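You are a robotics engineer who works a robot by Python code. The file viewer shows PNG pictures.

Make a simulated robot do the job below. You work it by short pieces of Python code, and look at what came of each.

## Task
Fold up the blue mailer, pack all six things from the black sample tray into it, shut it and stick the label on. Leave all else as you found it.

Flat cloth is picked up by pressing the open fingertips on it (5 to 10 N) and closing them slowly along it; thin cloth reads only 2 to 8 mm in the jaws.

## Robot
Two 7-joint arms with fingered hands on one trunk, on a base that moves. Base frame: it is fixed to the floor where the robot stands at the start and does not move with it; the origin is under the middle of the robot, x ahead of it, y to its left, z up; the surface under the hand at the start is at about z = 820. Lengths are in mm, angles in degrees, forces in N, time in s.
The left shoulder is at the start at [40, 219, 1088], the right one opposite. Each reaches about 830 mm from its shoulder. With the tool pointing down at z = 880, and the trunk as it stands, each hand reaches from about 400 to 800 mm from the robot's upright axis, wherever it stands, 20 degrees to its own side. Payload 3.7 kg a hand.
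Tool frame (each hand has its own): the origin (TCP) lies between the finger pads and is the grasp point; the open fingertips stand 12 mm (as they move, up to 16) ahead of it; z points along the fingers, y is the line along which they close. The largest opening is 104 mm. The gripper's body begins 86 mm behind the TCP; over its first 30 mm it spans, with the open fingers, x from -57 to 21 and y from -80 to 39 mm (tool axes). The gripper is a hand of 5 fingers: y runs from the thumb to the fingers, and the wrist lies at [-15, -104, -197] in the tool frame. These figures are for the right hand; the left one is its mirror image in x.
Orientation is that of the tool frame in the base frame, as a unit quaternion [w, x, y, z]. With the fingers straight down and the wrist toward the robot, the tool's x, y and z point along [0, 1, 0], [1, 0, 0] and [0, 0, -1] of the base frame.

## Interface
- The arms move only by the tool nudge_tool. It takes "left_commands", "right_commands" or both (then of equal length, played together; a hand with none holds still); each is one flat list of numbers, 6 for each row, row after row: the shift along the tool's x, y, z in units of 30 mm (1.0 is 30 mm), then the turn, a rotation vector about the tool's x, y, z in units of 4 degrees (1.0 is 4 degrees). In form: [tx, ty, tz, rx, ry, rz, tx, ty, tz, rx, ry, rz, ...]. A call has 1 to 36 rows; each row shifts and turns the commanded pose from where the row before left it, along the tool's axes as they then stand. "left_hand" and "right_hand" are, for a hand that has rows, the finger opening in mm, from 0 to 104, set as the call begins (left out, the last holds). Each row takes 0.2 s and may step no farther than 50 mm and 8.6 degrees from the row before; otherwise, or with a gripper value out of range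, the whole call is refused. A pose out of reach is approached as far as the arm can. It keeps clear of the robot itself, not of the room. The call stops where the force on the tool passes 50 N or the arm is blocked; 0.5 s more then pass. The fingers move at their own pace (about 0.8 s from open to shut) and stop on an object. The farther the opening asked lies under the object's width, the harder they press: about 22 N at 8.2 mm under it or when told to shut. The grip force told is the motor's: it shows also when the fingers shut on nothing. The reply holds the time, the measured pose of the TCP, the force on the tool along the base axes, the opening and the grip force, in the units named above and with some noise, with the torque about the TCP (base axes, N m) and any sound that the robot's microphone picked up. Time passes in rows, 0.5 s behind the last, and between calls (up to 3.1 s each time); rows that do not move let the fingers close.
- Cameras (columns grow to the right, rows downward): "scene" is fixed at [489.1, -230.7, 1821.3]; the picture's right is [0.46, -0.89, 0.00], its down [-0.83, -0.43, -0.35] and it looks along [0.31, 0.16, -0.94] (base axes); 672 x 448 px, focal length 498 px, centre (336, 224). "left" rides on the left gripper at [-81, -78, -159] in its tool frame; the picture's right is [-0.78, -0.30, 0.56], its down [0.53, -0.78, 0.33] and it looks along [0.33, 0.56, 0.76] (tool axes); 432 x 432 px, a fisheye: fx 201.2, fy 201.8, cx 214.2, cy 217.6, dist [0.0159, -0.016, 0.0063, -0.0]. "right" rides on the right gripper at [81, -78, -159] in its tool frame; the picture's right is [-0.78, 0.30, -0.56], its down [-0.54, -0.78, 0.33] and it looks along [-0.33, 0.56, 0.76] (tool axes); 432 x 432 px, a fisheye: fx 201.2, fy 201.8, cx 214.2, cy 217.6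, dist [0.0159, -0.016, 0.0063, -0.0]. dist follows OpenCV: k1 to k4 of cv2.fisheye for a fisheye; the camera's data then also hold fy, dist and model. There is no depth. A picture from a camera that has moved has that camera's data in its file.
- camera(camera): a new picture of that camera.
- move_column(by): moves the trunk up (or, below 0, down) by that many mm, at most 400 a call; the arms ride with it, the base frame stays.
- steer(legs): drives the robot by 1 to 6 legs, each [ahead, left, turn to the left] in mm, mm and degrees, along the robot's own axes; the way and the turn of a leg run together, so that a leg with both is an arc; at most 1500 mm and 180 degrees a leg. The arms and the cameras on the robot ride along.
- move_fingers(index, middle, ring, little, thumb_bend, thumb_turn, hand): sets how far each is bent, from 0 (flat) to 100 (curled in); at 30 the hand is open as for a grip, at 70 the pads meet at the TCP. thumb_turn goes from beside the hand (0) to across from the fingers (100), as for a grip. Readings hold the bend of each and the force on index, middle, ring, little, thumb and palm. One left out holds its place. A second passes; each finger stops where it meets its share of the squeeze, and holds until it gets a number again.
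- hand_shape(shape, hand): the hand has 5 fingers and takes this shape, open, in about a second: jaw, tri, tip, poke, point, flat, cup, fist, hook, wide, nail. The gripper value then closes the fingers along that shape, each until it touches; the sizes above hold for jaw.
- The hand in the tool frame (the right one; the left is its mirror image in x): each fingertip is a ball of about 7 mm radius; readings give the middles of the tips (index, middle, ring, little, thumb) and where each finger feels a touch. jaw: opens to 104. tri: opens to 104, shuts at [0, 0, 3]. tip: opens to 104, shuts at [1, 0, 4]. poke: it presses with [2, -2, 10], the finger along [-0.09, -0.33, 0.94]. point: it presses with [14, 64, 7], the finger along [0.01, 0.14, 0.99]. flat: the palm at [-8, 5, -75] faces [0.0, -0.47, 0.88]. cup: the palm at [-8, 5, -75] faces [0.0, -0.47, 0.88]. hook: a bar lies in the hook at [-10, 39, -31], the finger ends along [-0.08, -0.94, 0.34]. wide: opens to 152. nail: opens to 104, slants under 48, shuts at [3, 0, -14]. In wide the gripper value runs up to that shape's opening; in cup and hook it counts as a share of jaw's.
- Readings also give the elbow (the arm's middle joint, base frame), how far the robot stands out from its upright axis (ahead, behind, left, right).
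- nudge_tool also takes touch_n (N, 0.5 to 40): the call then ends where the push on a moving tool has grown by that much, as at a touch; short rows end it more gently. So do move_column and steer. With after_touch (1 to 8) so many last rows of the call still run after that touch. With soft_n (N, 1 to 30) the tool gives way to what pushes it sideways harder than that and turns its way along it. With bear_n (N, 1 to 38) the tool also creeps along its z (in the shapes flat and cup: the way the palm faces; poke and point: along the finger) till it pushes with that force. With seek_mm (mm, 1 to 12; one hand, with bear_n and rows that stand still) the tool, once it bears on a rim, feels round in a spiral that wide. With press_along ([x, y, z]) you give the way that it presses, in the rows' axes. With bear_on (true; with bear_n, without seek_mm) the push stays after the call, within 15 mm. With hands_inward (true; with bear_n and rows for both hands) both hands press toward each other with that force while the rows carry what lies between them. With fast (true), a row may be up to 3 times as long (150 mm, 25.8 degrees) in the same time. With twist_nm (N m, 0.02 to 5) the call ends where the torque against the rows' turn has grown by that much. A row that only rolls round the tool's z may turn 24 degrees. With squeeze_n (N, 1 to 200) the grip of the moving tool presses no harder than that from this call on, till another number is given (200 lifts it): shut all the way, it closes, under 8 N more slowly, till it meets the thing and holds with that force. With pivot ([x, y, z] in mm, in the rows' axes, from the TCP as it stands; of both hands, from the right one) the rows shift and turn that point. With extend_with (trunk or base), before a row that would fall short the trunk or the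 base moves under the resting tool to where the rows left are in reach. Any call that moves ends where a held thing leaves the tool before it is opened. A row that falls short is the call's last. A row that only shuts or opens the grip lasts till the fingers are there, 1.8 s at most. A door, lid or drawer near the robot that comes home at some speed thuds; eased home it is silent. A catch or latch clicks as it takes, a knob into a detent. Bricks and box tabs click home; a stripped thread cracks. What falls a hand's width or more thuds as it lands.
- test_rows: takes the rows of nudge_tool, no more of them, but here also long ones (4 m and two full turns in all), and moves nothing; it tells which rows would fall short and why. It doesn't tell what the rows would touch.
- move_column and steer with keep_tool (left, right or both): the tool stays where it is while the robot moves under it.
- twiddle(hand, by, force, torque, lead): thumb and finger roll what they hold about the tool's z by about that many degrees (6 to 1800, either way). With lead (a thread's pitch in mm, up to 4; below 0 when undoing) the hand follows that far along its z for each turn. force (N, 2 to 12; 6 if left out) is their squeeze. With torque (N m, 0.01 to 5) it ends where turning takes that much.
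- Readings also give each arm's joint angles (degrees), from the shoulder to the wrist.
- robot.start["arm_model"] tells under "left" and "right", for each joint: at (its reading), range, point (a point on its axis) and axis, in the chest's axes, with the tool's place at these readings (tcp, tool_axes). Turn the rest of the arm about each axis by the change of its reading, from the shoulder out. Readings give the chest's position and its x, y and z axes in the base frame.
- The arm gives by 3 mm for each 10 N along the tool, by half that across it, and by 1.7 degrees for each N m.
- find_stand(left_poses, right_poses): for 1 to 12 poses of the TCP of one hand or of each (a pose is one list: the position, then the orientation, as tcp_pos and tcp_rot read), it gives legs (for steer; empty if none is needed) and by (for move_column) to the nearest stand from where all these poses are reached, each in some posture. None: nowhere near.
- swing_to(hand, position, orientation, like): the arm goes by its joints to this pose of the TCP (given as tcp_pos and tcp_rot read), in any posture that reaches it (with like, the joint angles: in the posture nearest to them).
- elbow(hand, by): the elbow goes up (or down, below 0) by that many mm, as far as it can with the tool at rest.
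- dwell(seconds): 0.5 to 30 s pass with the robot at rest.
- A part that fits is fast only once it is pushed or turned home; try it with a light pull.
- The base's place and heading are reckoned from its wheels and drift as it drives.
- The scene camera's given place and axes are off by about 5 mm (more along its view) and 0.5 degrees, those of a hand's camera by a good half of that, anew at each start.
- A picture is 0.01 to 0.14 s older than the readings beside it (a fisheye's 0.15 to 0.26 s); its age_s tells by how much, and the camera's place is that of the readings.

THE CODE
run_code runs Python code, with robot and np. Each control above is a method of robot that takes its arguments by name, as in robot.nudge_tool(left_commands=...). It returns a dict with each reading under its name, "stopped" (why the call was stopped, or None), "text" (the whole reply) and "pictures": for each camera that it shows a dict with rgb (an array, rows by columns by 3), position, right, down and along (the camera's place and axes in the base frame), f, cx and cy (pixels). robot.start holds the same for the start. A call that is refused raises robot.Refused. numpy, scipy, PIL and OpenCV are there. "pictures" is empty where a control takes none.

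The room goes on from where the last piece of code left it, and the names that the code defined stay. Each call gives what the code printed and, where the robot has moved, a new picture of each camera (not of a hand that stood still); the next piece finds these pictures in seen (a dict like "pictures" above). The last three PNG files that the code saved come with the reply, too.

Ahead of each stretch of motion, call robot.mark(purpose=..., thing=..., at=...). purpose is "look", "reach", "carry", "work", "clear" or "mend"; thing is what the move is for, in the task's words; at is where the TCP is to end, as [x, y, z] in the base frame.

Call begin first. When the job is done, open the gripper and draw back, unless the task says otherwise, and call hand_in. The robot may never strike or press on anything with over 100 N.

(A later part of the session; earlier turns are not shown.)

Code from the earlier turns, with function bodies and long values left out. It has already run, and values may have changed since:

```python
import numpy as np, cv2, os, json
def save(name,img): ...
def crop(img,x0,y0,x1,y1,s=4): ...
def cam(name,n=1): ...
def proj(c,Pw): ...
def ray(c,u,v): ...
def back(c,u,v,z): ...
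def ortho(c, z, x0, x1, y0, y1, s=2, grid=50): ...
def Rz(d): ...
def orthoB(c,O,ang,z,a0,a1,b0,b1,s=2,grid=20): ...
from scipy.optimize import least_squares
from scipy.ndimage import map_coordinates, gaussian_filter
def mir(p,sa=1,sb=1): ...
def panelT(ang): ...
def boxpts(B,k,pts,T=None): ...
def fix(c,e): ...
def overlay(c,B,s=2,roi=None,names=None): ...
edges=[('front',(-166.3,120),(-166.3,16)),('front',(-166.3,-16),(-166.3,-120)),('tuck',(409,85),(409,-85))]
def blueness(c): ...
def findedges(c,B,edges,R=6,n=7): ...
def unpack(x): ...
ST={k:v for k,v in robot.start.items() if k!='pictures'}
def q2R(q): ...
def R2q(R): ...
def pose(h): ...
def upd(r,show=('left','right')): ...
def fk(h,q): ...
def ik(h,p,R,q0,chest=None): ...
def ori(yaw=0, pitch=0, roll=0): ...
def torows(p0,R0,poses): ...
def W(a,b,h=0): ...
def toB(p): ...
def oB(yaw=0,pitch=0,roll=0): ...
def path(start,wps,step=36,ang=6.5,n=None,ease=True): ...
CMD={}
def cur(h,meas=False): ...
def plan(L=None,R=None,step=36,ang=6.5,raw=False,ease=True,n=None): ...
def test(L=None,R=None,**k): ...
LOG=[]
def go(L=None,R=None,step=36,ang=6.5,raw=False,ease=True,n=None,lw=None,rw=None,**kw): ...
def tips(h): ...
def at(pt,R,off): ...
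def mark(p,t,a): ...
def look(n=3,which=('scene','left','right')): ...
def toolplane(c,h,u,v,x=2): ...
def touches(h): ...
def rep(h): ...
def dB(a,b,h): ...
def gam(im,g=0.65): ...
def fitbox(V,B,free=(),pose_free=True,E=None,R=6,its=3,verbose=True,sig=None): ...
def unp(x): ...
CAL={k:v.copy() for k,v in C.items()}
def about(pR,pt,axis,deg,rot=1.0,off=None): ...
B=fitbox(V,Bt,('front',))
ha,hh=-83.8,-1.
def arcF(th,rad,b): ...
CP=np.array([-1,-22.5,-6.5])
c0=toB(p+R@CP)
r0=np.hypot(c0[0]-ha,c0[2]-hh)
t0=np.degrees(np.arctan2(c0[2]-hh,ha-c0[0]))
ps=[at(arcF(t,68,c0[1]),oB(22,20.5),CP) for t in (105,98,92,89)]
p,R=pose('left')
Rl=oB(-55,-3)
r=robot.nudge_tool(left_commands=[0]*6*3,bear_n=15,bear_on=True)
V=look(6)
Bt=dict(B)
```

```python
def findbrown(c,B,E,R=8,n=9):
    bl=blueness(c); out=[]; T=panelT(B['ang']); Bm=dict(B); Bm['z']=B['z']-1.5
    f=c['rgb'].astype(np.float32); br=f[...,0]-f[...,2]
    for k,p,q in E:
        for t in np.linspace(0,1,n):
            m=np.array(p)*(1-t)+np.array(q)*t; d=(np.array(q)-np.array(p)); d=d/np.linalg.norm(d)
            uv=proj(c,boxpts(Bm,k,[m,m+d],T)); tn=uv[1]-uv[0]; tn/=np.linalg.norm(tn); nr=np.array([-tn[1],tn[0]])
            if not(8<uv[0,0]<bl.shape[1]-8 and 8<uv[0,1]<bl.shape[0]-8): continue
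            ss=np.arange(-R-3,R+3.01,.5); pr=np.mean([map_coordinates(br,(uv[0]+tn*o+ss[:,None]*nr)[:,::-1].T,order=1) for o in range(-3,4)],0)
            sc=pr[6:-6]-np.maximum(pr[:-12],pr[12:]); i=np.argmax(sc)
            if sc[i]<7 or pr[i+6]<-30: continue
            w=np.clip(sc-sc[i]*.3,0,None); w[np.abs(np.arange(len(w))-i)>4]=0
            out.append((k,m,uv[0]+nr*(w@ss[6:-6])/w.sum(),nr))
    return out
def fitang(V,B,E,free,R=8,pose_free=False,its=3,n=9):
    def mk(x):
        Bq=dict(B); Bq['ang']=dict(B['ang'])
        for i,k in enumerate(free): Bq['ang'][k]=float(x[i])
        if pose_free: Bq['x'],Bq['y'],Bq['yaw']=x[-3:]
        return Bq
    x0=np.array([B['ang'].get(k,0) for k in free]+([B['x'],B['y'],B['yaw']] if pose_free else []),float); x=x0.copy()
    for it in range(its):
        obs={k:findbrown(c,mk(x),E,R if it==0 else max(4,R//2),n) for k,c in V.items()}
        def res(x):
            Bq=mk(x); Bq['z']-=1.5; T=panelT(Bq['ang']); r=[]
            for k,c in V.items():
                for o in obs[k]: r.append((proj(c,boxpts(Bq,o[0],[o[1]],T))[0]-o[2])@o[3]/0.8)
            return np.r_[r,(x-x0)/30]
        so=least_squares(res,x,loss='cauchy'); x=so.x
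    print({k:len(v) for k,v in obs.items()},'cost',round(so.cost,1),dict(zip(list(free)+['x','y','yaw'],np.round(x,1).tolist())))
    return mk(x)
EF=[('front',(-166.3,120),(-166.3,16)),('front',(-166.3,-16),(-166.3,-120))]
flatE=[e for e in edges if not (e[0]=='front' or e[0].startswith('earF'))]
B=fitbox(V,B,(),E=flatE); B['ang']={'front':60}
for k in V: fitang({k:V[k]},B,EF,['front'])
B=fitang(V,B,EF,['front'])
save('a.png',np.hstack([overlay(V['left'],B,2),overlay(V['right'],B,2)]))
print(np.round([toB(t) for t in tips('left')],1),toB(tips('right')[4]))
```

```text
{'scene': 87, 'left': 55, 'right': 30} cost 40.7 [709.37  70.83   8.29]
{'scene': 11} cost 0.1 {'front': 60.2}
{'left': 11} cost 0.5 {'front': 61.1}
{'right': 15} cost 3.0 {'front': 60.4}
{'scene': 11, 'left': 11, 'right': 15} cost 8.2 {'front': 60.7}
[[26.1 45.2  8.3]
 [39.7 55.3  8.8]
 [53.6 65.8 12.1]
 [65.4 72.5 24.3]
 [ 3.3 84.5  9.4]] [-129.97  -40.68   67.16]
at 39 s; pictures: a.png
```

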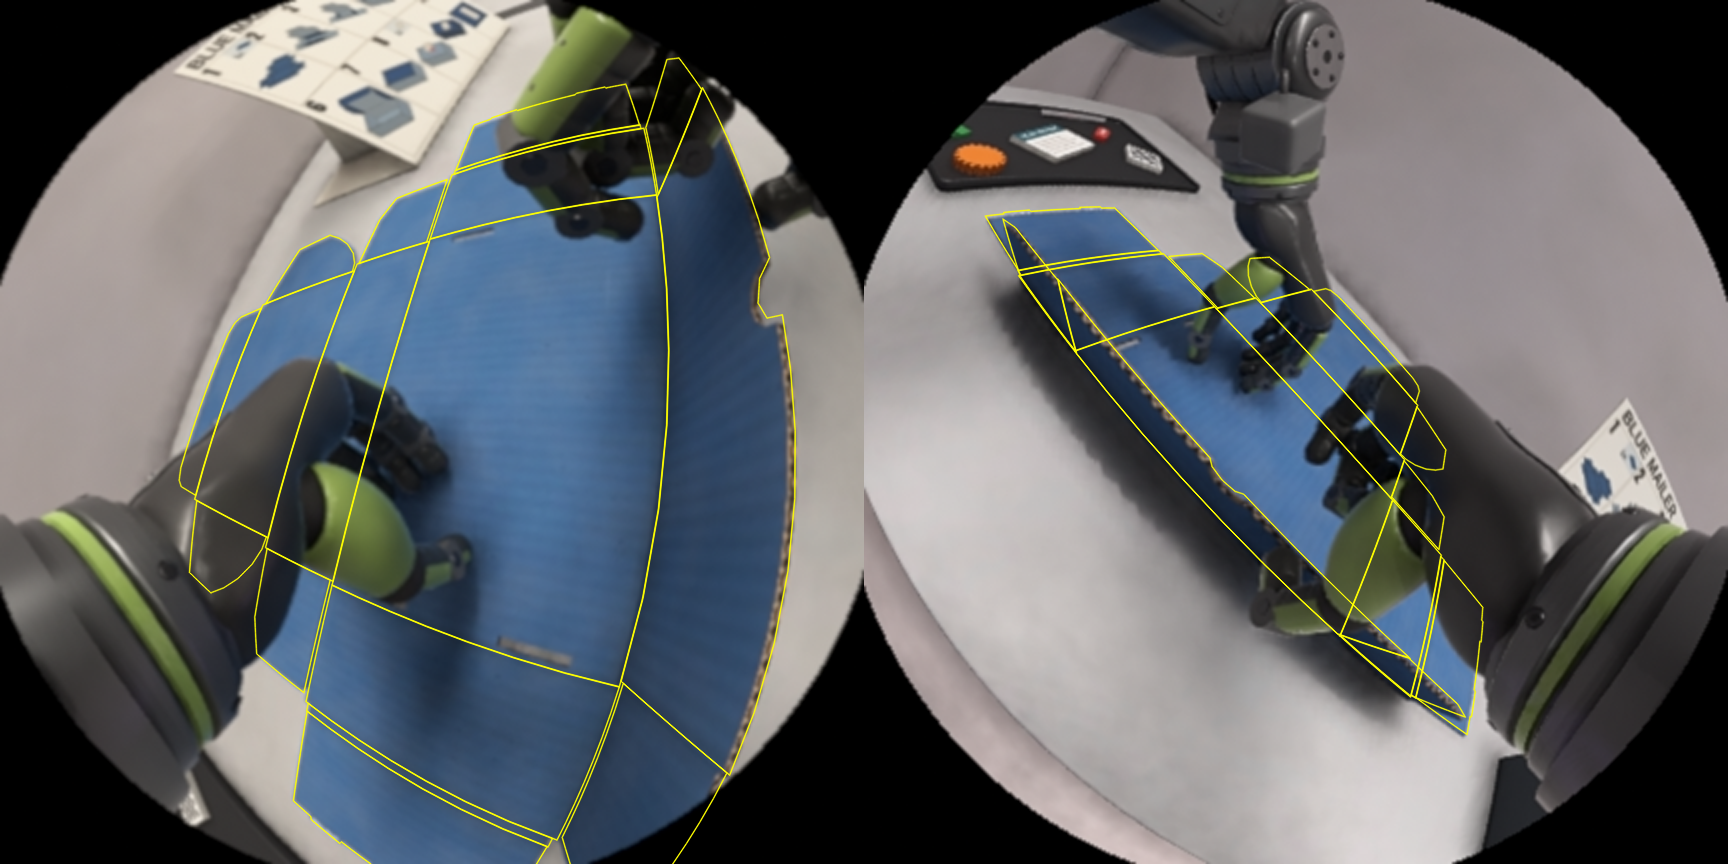

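```python
def onF(th,al,out,b):
    t=np.radians(th); return W(-83.8-al*np.cos(t)-out*np.sin(t),b,-1.5+al*np.sin(t)-out*np.cos(t))
TH=np.array([0.5,-30,-14.8]); CMD.pop('right',None)
ps=[at(onF(61,79,13,-42),oB(22,17),TH),at(onF(62,71,13,-42),oB(22,17),TH)]
for th in [68,78,88,98,108,117,125,131,136,138]:
    ps.append(at(onF(th,66,np.interp(th,[68,100],[11,9]),-42),oB(22,np.interp(th,[68,138],[17,6])),TH))
mark('work','front wall of the blue mailer',ps[-1][0])
r=test(R=ps,raw=True)
if 'short' not in r['text']:
    r=go(R=ps,raw=True); rep('right'); print(ST['left_wrist_force'],ST['left_finger forces'])
    V=look(4); B=fitbox(V,B,(),E=flatE); B['ang']['front']=136; B=fitang(V,B,EF,['front'])
    save('a.png',np.hstack([overlay(V['left'],B,2),overlay(V['right'],B,2)]))
```

```text
12 rows: every row is in reach
right fingertips at the last pose, as now bent (base frame): [[725.0, 54.0, 878.0], [699.0, 27.0, 908.0], [704.0, 11.0, 915.0], [708.0, 0.0, 922.0], [675.0, 24.0, 873.0]]
t 41.7 stopped: None | right joints allow a turn about the tool's z of: [50.0, 0.0]
  right pos [701.9, 39.3, 863.2] F [-4.9, -1.5, 1.4] M [-0.01, 0.07, -0.04] w 44.0 ff [0.0, 0.1, 0.1, 0.0, 4.9, 0.0] gf 0.0
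   right rows 12 box [-11.9 -30.1  40.3] err [-0.5  0.5  2.5] 0.1
  tips [[13.3, -19.1, 57.5], [-40.9, -41.5, 52.0]] tool [0.7, 29.2, -14.2] [0.3, -29.7, -14.9]
   right_touch: [-, -, -, -, [-1.8, -24.3, -7.1]]
    finger 4 box [-34.4 -41.1  44.8]
[3.4, -1.6, 14.6] [6.9, 0.0, 0.1, 0.1, 7.2, 0.1]
{'scene': 89, 'left': 47, 'right': 52} cost 47.8 [710.39  71.18   8.23]
{'scene': 2, 'left': 1, 'right': 0} cost 1.6 {'front': 144.4}
at 42 s; pictures: scene, right, a.png
```

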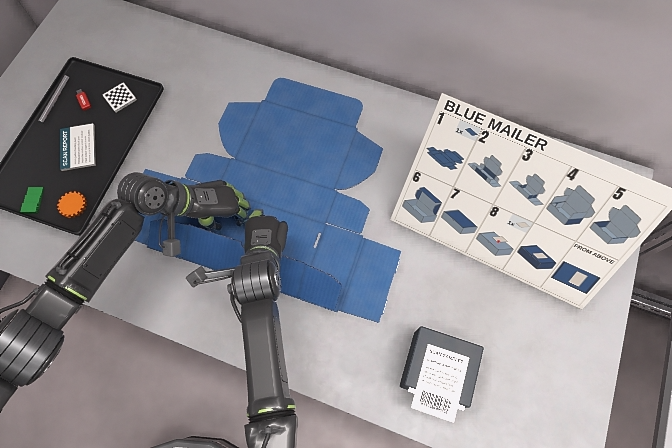

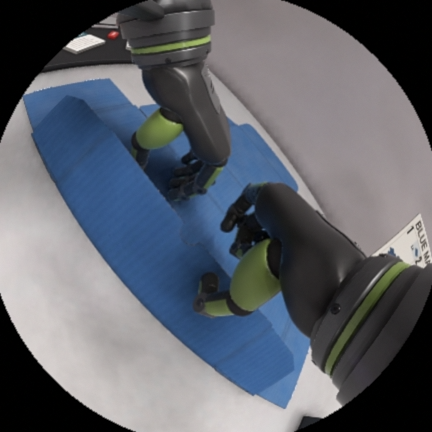

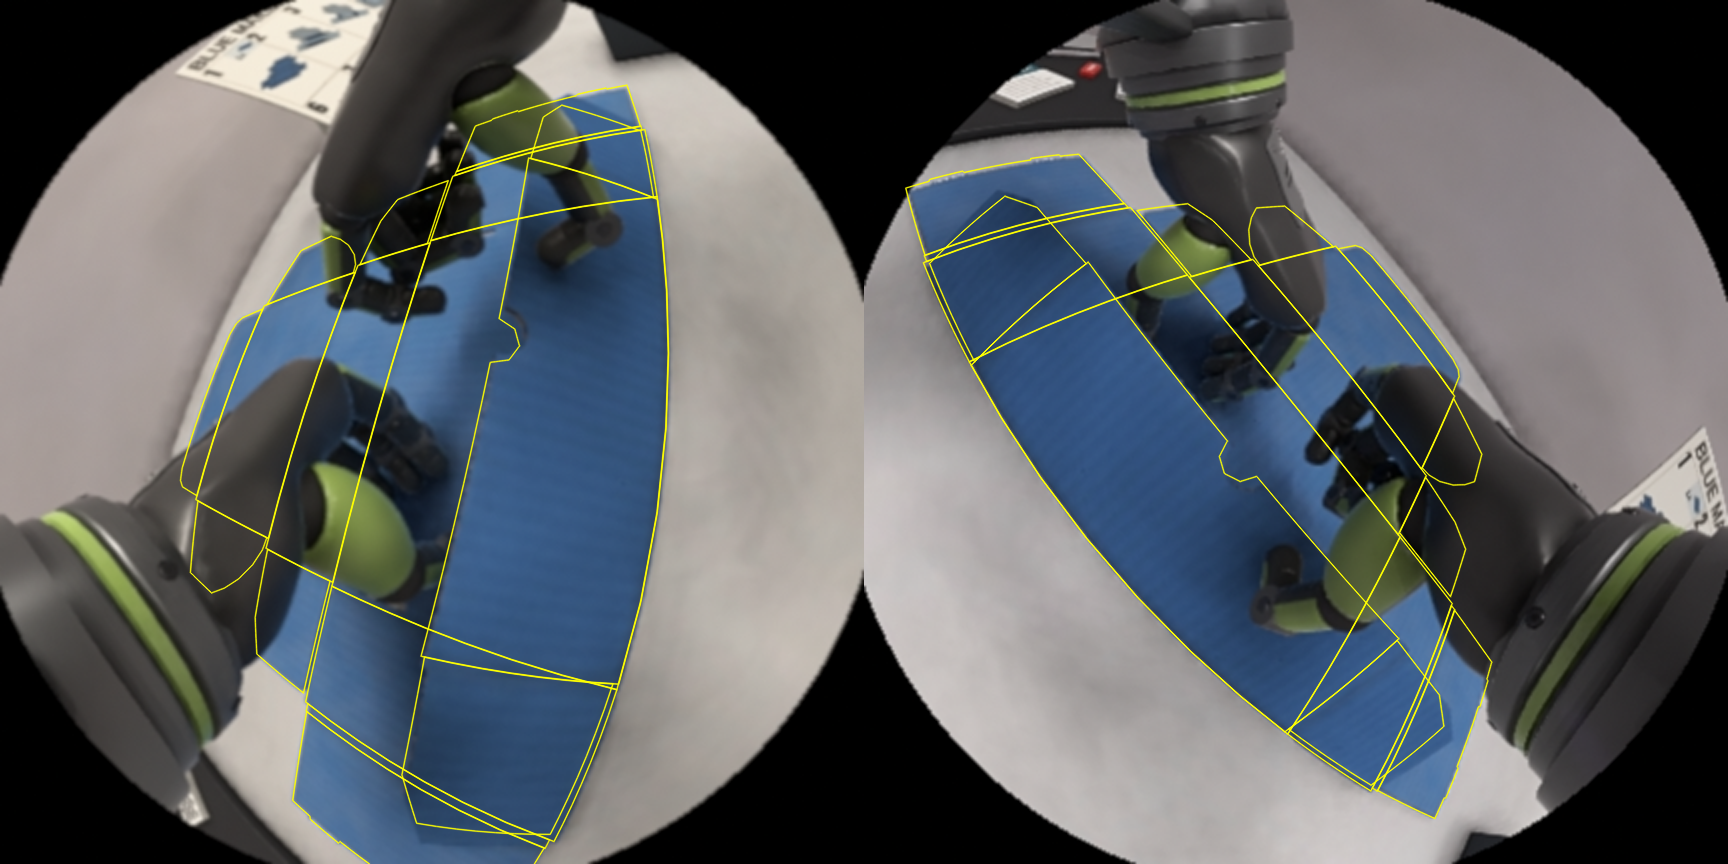

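```python
ps=[at(onF(th,66,10,-42),oB(22,np.interp(th,[68,138],[17,6])),TH) for th in [132,121,109,97,86,80]]
mark('clear','front wall of the blue mailer',ps[-1][0])
r=go(R=ps,raw=True); rep('right')
V=look(4); B=fitbox(V,B,(),E=flatE); B['ang']['front']=88; B=fitang(V,B,EF,['front'],R=12)
save('a.png',np.hstack([overlay(V['left'],B,2),overlay(V['right'],B,2)]))
```

```text
t 43.4 stopped: None | right joints allow a turn about the tool's z of: [100.0, -10.0]
  right pos [641.1, 30.4, 877.7] F [0.0, -0.3, 0.1] M [0.04, -0.01, 0.02] w 45.2 ff [0.0, 0.0, 0.0, 0.0, 0.3, 0.1] gf 0.0
   right rows 6 box [-74.4 -30.4  54.8] err [ 0.1 -0.3 -0.5] 0.3
  tips [[-52.0, -20.6, 76.2], [-104.8, -41.7, 61.2]] tool [0.7, 29.2, -14.2] [1.0, -29.6, -14.7]
   right_touch: [-, -, -, -, [-2.8, -23.1, -15.1]]
    finger 4 box [-97.7 -43.   63.3]
{'scene': 86, 'left': 45, 'right': 38} cost 22.6 [709.68  71.18   8.23]
{'scene': 12, 'left': 14, 'right': 16} cost 4.7 {'front': 77.9}
at 43 s; pictures: scene, right, a.png
```

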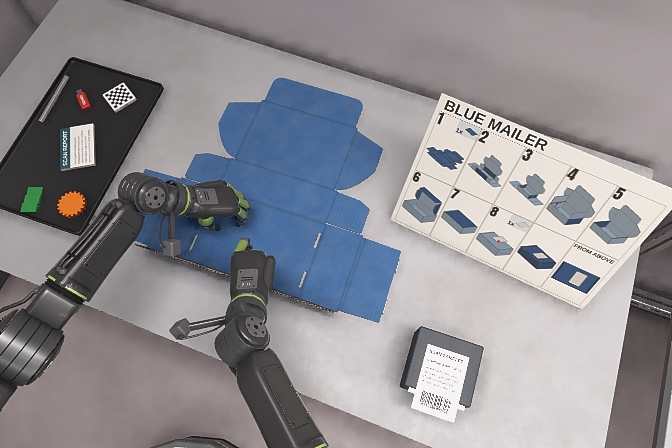

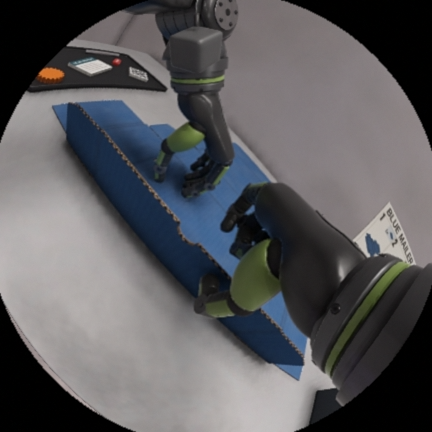

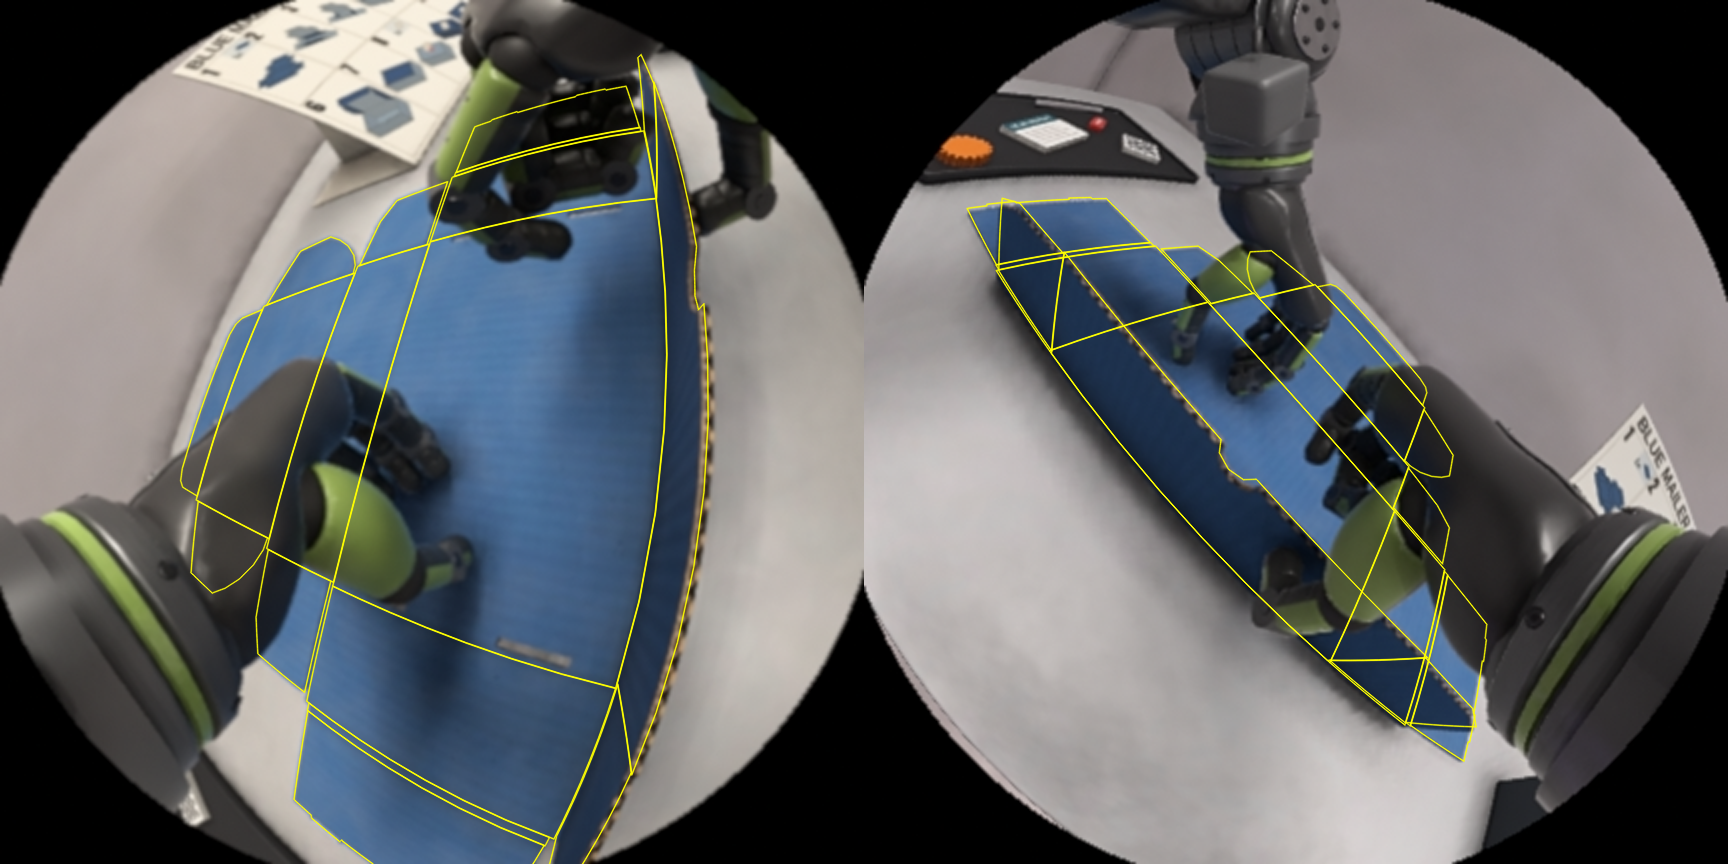

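```python
mark('reach','the blue mailer',pose('left')[0])
Vb=look(8,('scene',)); Bs0=fitbox(Vb,B,(),E=flatE)
r=upd(robot.steer(legs=[[220,-14,8.2]],keep_tool='both')); LOG.append(r); CMD.clear()
print(r['robot x, y, heading'],r['stands out'],r['left_joint angles'],r['right_joint angles'],r['left_elbow'],r['right_elbow'],r['chest position'])
V=look(8)
for k in V: fitbox({k:V[k]},B,(),E=flatE,R=10)
save('a.png',np.hstack([overlay(V['left'],B,2),overlay(V['right'],B,2)]))
```

```text
{'scene': 87} cost 2.9 [709.98  71.33   8.18]
t 45.2 stopped: None | cut short: leg 1
  left pos [714.8, 138.9, 834.9] F [-1.9, -0.4, 15.5] M [-0.2, 0.05, 0.0] w 31.2 ff [11.2, 0.2, 0.1, 0.0, 4.7, 0.1] gf 0.1
  right pos [640.7, 30.8, 877.2] F [-0.5, 0.2, -0.1] M [-0.05, -0.01, 0.01] w 44.4 ff [0.0, 0.0, 0.0, 0.0, 0.3, 0.1] gf 0.1
[4.0, -4.0, -0.1] [782.0, 388.0, 282.0, 369.0] [84.8, 0.4, -33.6, 1.0, 61.6, -60.4, -52.3] [89.2, 18.2, -96.9, 77.4, -125.3, 40.2, -132.2] [358.4, 208.5, 1076.6] [347.8, -299.5, 1078.2] [2.1, -1.3, 1084.0]
{'scene': 84} cost 3.0 [709.99  71.34   8.19]
{'left': 44} cost 3.3 [709.62  71.48   8.52]
{'right': 32} cost 3.8 [709.32  66.96   8.31]
at 45 s; pictures: scene, a.png
```

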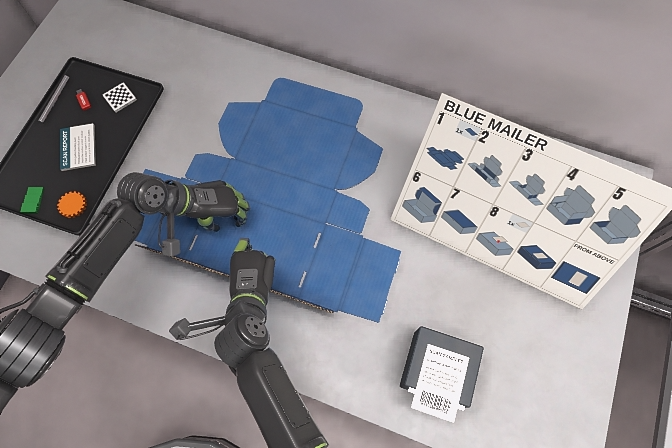

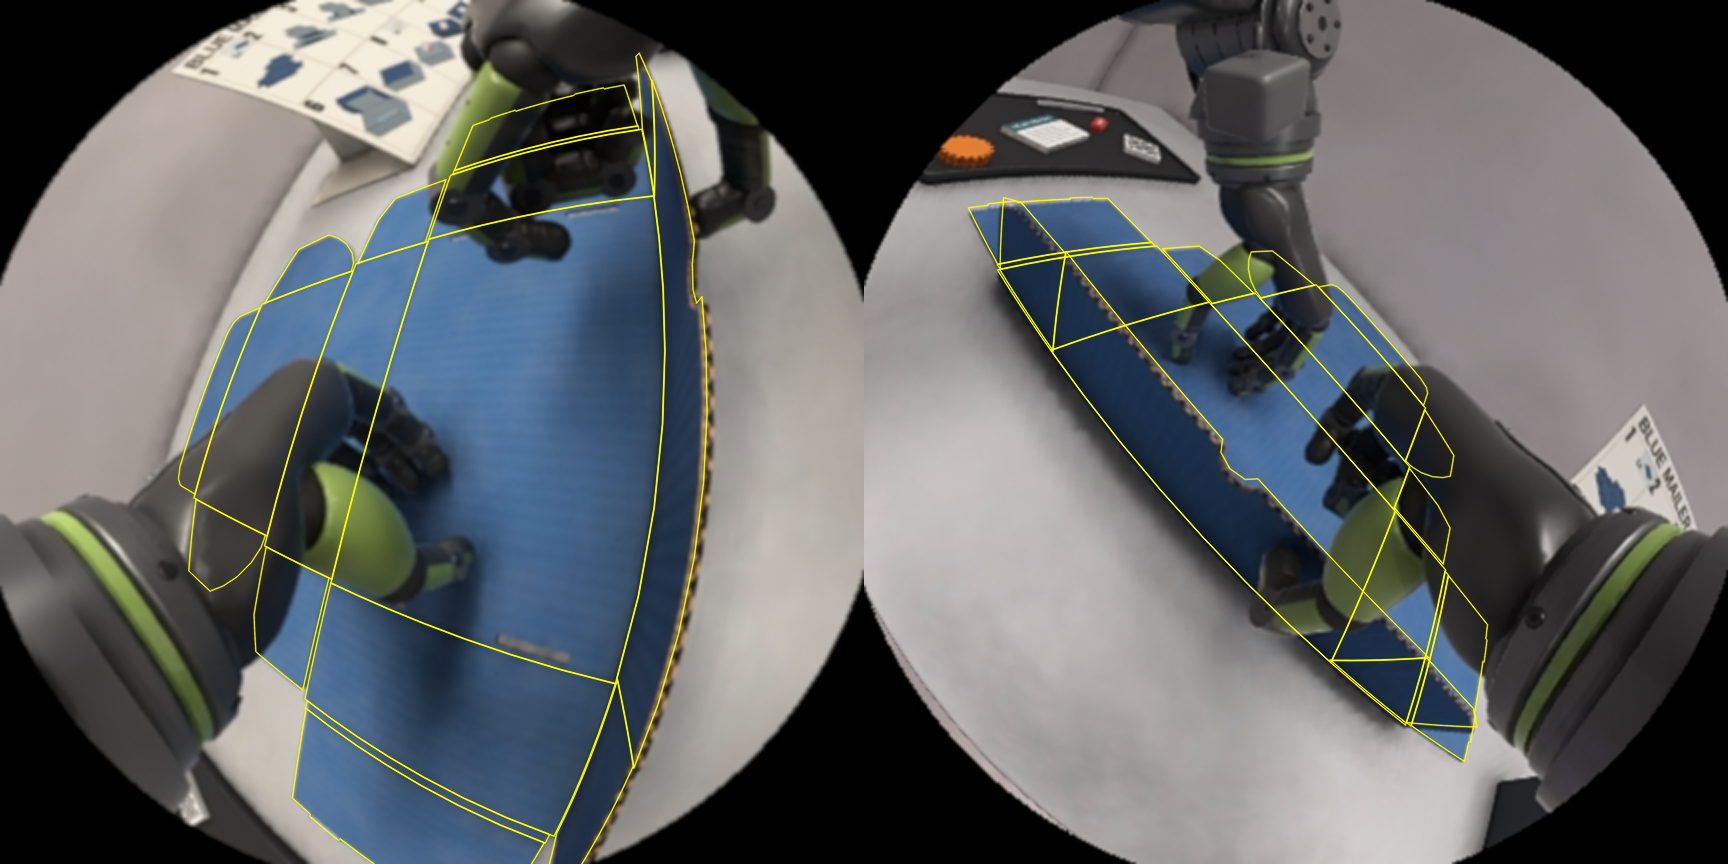

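```python
p,R=pose('left')
mark('clear','the blue mailer',p+dB(-18,4,28))
r=go(L=[(p+dB(-3,0,14),R),(p+dB(-18,4,28),oB(-55,0))],step=12,lw=30); print(r['left_joint angles'])
mark('reach','the blue mailer',pose('left')[0])
r=upd(robot.steer(legs=[[218,-12,8.3]],keep_tool='both')); LOG.append(r); CMD.clear()
print(r['robot x, y, heading'],r['stands out'],r['left_joint angles'],r['right_joint angles'],r['left_elbow'],r['right_elbow'],r['chest position'])
V=look(8)
for k in V: fitbox({k:V[k]},B,(),E=flatE,R=10)
save('a.png',np.hstack([overlay(V['left'],B,2),overlay(V['right'],B,2)]))
```

```text
t 46.9 stopped: None | left joints allow a turn about the tool's z of: [10.0, -100.0]
  left pos [696.5, 142.0, 853.5] F [-0.6, -0.8, -0.2] M [-0.01, 0.0, -0.02] w 28.9 ff [0.0, 0.0, 0.1, 0.0, 0.0, 0.0] gf 0.0
   left rows 4 box [-2.9 72.  30.6] err [ 0.1  1.7 -9.4] 0.7
[72.9, 11.0, -35.5, 36.3, 59.2, -72.1, -36.9]
t 52.0 stopped: None | 
  left pos [697.4, 142.1, 853.8] F [0.4, 0.2, -0.1] M [0.01, 0.02, 0.0] w 28.9 ff [0.0, 0.0, 0.1, 0.0, 0.1, 0.1] gf 0.1
  right pos [645.3, 31.3, 878.4] F [0.0, 0.9, 0.3] M [-0.02, 0.02, 0.0] w 44.4 ff [0.0, 0.0, 0.0, 0.1, 0.2, 0.0] gf 0.1
[221.0, 6.1, 8.6] [561.0, 388.0, 413.0, 463.0] [47.6, 24.3, -36.7, 103.9, 56.8, -87.6, -4.8] [85.5, 38.0, -95.6, 135.0, -150.5, 76.4, -96.2] [437.6, 380.3, 901.7] [579.7, -348.1, 1061.7] [225.4, 5.1, 1082.9]
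{'scene': 93} cost 3.2 [717.41  70.85   8.92]
{'left': 48} cost 8.1 [723.91  69.97   9.57]
{'right': 31} cost 10.9 [721.91  67.05   9.19]
at 52 s; pictures: scene, right, left, a.png
```

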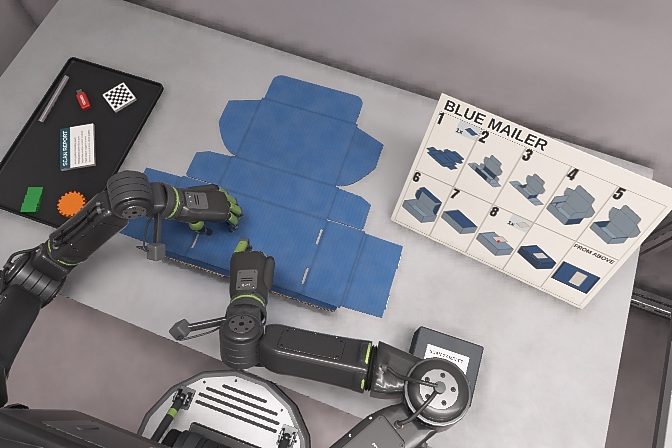

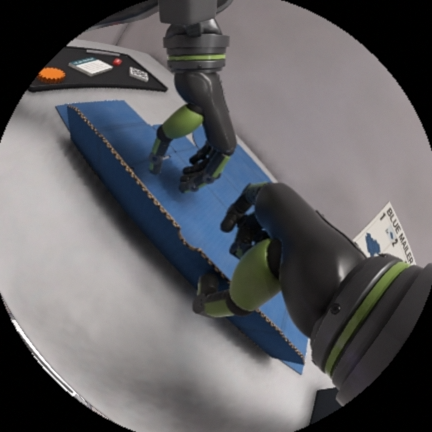

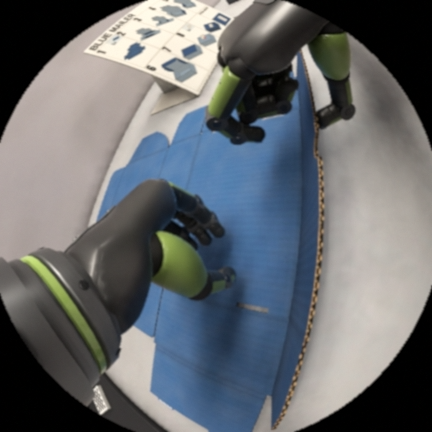

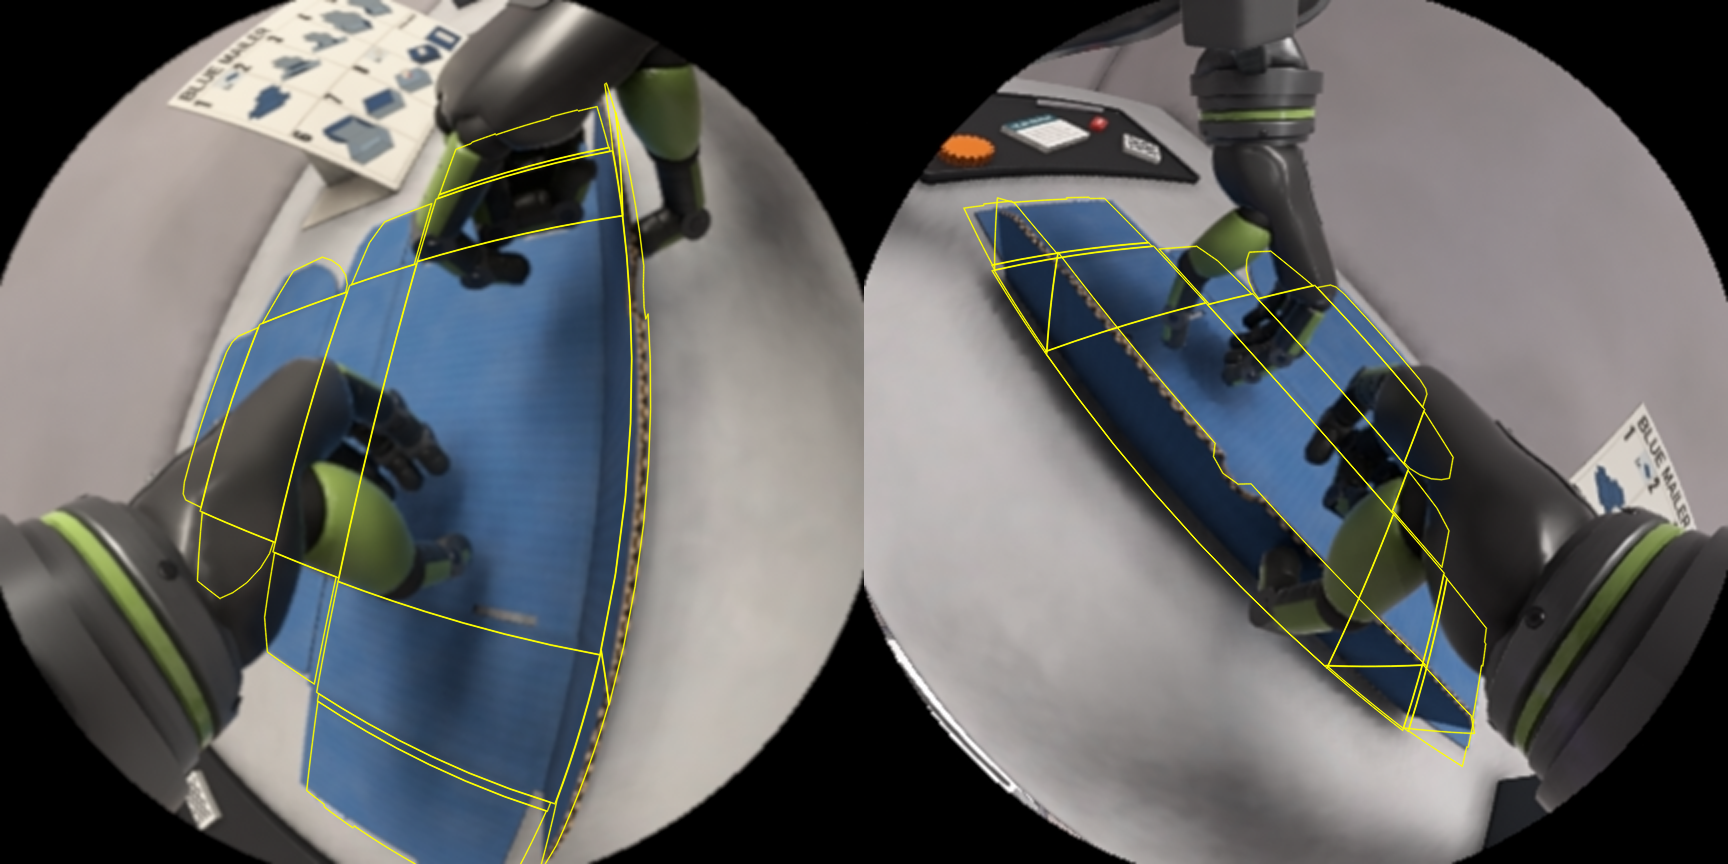

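```python
ODO=np.eye(4)
def odo(c):
    c=dict(c); R=ODO[:3,:3]; c['position']=R@c['position']+ODO[:3,3]
    for k in ('right','down','along'): c[k]=R@c[k]
    return c
def look(n=3,which=('scene','left','right')):
    o={k:fix(cam(k,n),CAL[k]) for k in which}
    if 'scene' in o: o['scene']=odo(o['scene'])
    return o
def se2(Bq):
    M=np.eye(4); M[:3,:3]=Rz(Bq['yaw']); M[:2,3]=Bq['x'],Bq['y']; return M
mark('reach','the blue mailer',pose('left')[0])
r=upd(robot.elbow(hand='left',by=130)); print(r['left_elbow'],r['left_joint angles']); CMD.clear()
V=look(8); B['x'],B['y'],B['yaw']=722,69,9.3
Bh=fitbox({k:V[k] for k in ('left','right')},B,(),E=flatE); Bs_=fitbox({'scene':V['scene']},B,(),E=flatE)
ODO=se2(Bh)@np.linalg.inv(se2(Bs_))@ODO
V=look(6); B=fitbox(V,Bh,(),E=flatE); B['ang']['front']=73; B=fitang(V,B,EF,['front'])
print(np.round([toB(t) for t in tips('left')],1),toB(tips('right')[4]),toB([221,6,0]))
save('a.png',np.hstack([overlay(V['left'],B,2),overlay(V['right'],B,2)]))
```

```text
t 53.6 stopped: None | 
  left pos [697.4, 142.2, 853.6] F [0.1, 0.0, 0.2] M [0.0, 0.01, -0.01] w 28.9 ff [0.0, 0.0, 0.0, 0.0, 0.0, 0.1] gf 0.0
  right pos [645.4, 31.5, 878.3] F [0.0, -0.3, 0.0] M [-0.04, 0.01, -0.02] w 44.4 ff [0.0, 0.0, 0.0, 0.0, 0.1, 0.0] gf 0.0
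[448.3, 449.4, 1031.9] [77.0, 40.3, -79.1, 103.8, 76.0, -58.3, 8.3]
{'left': 51, 'right': 30} cost 37.8 [721.17  68.62   9.42]
{'scene': 95} cost 3.2 [717.6   70.73   8.97]
{'scene': 95, 'left': 51, 'right': 30} cost 41.1 [721.17  68.62   9.42]
{'scene': 12, 'left': 13, 'right': 15} cost 25.6 {'front': 71.2}
[[ -3.6  54.3  26.5]
 [ 10.4  63.3  27.3]
 [ 25.   72.9  30.5]
 [ 37.3  78.9  42.5]
 [-23.9  95.8  28. ]] [-111.42  -35.03   61.76] [-503.68   20.06 -822.92]
at 54 s; pictures: scene, a.png
```

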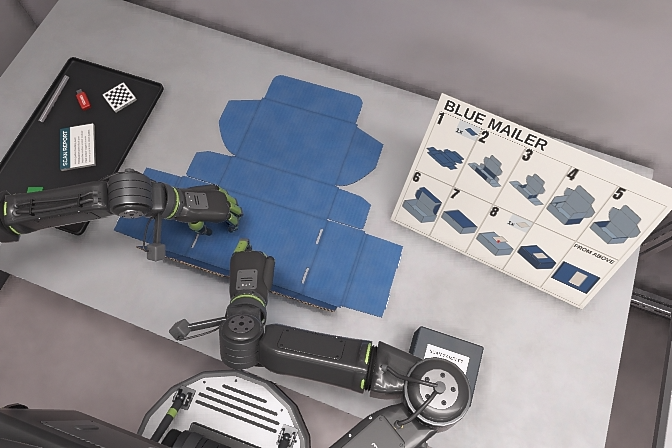

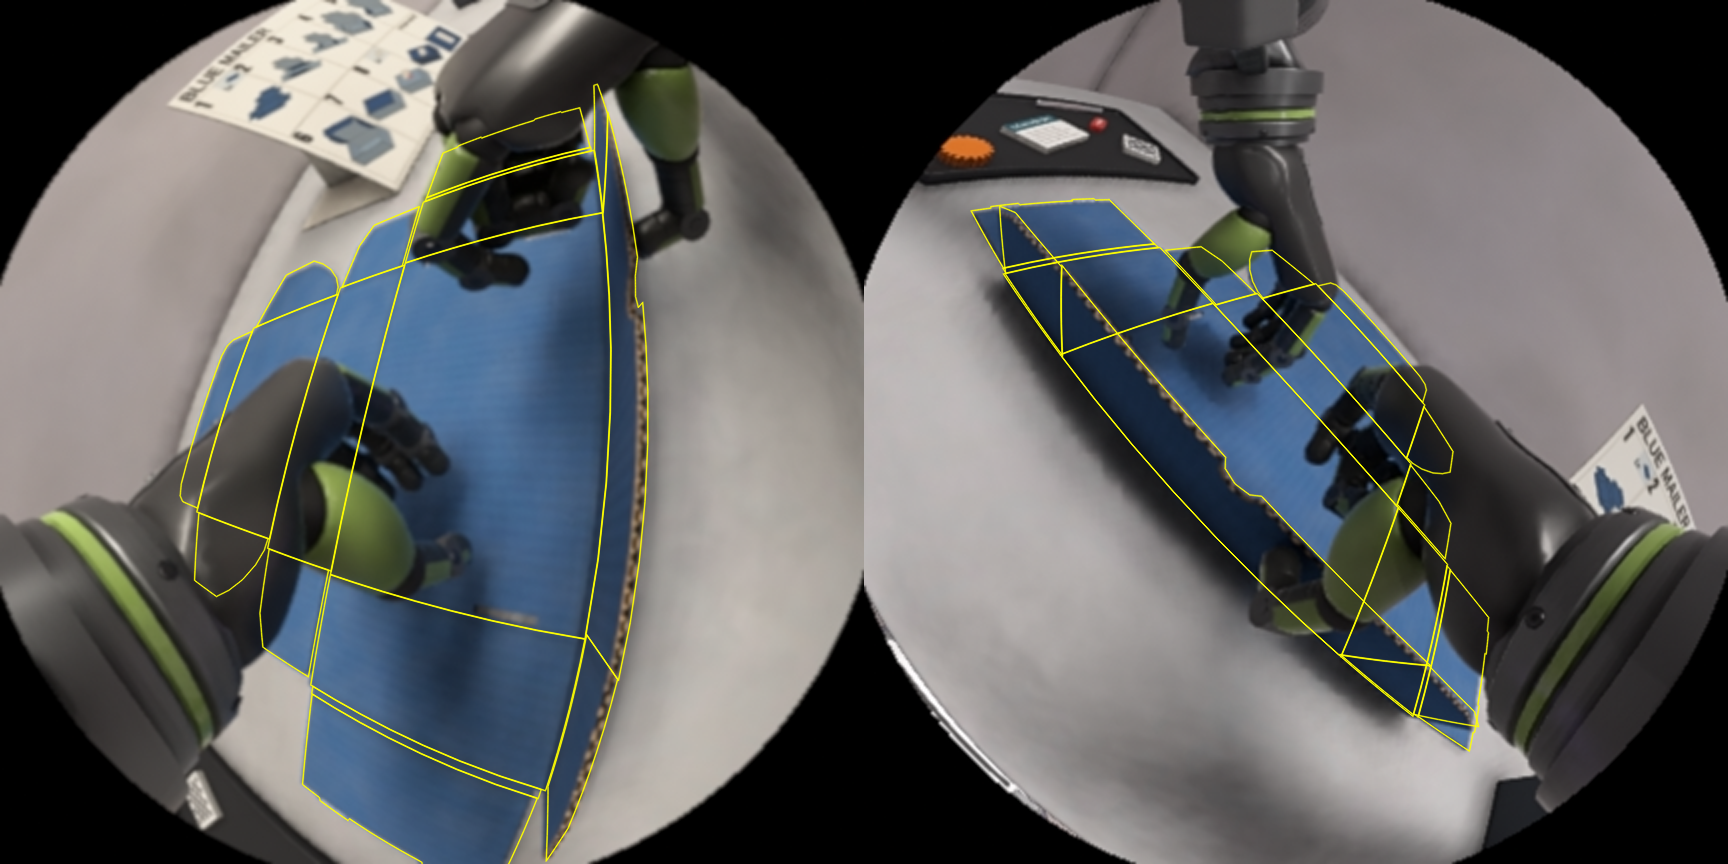

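```python
def ok(L=None,R=None,**k):
    r=test(L,R,**k); return 'every row is in reach' in r['text']
_test=test
def test(L=None,R=None,**k):
    pl=plan(L,R,**k); r=robot.test_rows(**{h+'_commands':torows(*cur(h),p) for h,p in pl.items()}); print(len(list(pl.values())[0]),'rows:',r['text'].split('\n')[0][:400]); return r
def hold(h,n):
    r=robot.nudge_tool(**{h+'_commands':[0]*18},bear_n=n,bear_on=True); upd(r,(h,)); LOG.append(r); touches(h); CMD.pop(h,None)
Rl=oB(-70,-2); wl=[(W(25,78,27),oB(-64,-1)),(W(42,78,18),Rl)]
assert ok(L=wl+[(W(42,78,5),Rl)],step=16)
mark('reach','hold down the blue mailer',W(42,78,12))
r=go(L=wl,step=16); r=go(L=[(W(42,78,2),Rl)],step=2.5,ease=False,touch_n=3); hold('left',16)
ps=[]
for th in [76,86,98,110,122,134,145,155,163,169,171]:
    ps.append(at(onF(th,66,9,-38),oB(22,np.interp(th,[68,138,170],[17,8,10])),TH))
assert ok(R=ps,raw=True)
mark('work','front wall of the blue mailer',ps[-1][0])
r=go(R=ps,raw=True); rep('right'); print(r['left_elbow'],r['right_elbow'])
for i in range(2):
    r=robot.dwell(seconds=1.5); upd(r,('right',))
```

```text
6 rows: every row is in reach
t 55.6 stopped: None | left joints allow a turn about the tool's z of: [70.0, -190.0]
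  left pos [750.9, 153.9, 840.2] F [0.6, -0.2, -0.2] M [0.03, 0.03, -0.01] w 28.9 ff [0.0, 0.0, 0.1, 0.0, 0.0, 0.0] gf 0.0
   left rows 5 box [43.3 79.3 17.3] err [ 1.1  1.5 -0.7] 0.3
t 57.0 stopped: stopped in row 4 (left hand): the force on the tool changed by as much as was asked; the commanded pose now lies on the row's line, as far along as the tool got | left joints allow a turn about the tool's z of: [70.0, -190.0] / stopped in row 4 (left hand): the force on the tool changed by as much as was asked; the commanded pose now lies on the row's line, as far along as the tool got
  left pos [750.4, 152.6, 835.8] F [0.5, -0.2, 0.7] M [-0.01, -0.01, 0.02] w 29.1 ff [0.3, 0.1, 0.0, 0.0, 0.0, 0.0] gf 0.1
   left rows 7 box [42.6 78.1 12.9] err [ 0.6  0.2 10.9] 0.3
t 58.1 stopped: None | left joints allow a turn about the tool's z of: [70.0, -190.0]
  left pos [751.6, 152.6, 835.0] F [-1.2, 0.5, 15.7] M [-0.22, -0.03, -0.06] w 29.8 ff [9.2, 4.7, 0.0, 0.0, 1.7, 0.1] gf 0.0
   left_touch: [[-10.9, 20.3, 10.8], [7.2, 18.8, 10.9], -, -, [-2.2, -27.6, 12.5]]
    finger 0 box [40.3 55.3  0.9]
    finger 1 box [56.8 62.8  0.9]
    finger 4 box [ 32.3 103.3   0.1]
11 rows: every row is in reach
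t 60.8 stopped: None | right joints allow a turn about the tool's z of: [320.0, -40.0]
  right pos [729.4, 43.0, 851.4] F [-19.8, -13.2, 39.2] M [-0.51, 0.63, -0.04] w 43.4 ff [0.1, 0.0, 0.0, 0.0, 45.2, 0.1] gf 0.0
   right rows 11 box [  3.9 -26.6  28.5] err [-5.9 -1.2 20.1] 0.3
  tips [[28.0, -16.0, 47.4], [-25.1, -38.3, 39.2]] tool [0.7, 29.2, -14.2] [0.1, -29.0, -15.9]
   right_touch: [-, -, -, -, [-3.2, -23.2, -7.7]]
    finger 4 box [-17.3 -38.7  32.1]
[474.7, 415.1, 1018.8] [586.6, -328.9, 1061.3]
t 62.3 stopped: None | 
  right pos [730.3, 43.1, 852.6] F [-17.6, -11.6, 40.8] M [-0.57, 0.73, 0.01] w 44.2 ff [0.0, 0.1, 0.0, 0.0, 43.6, 0.1] gf 0.1
t 63.8 stopped: None | 
  right pos [730.3, 43.3, 852.8] F [-16.5, -11.1, 38.9] M [-0.58, 0.8, -0.03] w 43.7 ff [0.0, 0.0, 0.0, 0.0, 42.9, 0.0] gf 0.0
at 64 s; pictures: scene, right, left
```

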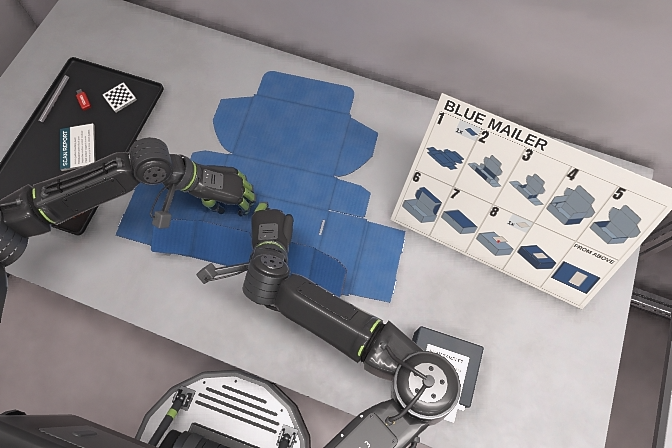

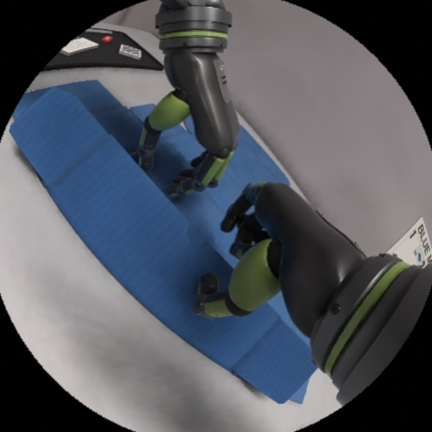

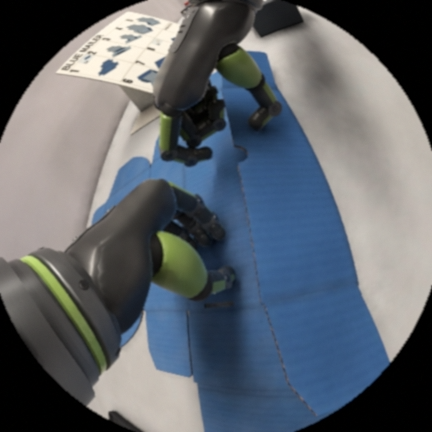

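```python
V=look(6)
Bt=dict(B); Bt['x']+=10; Bt['yaw']+=3
Bt=fitbox({'scene':V['scene']},Bt,(),E=flatE,R=10); Bt=fitbox(V,Bt,(),E=flatE,R=5)
B=Bt; B['ang']={'front':148}
print(toB(pose('right')[0]+pose('right')[1]@np.array([-3.2,-23.2,-7.7])),ST['left_wrist_force'],ST['left_finger forces'])
save('a.png',np.hstack([overlay(V['left'],B,2),overlay(V['right'],B,2)]))
save('b.png',overlay(V['scene'],B,4,(100,60,420,330)))
```

```text
{'scene': 90} cost 2.8 [733.73  68.21  13.59]
{'scene': 92, 'left': 40, 'right': 36} cost 49.2 [734.11  68.37  13.58]
[-31.58 -34.    33.54] [2.5, -2.7, 14.9] [11.3, 1.1, 0.0, 0.0, 2.4, 0.1]
at 64 s; pictures: a.png, b.png
```

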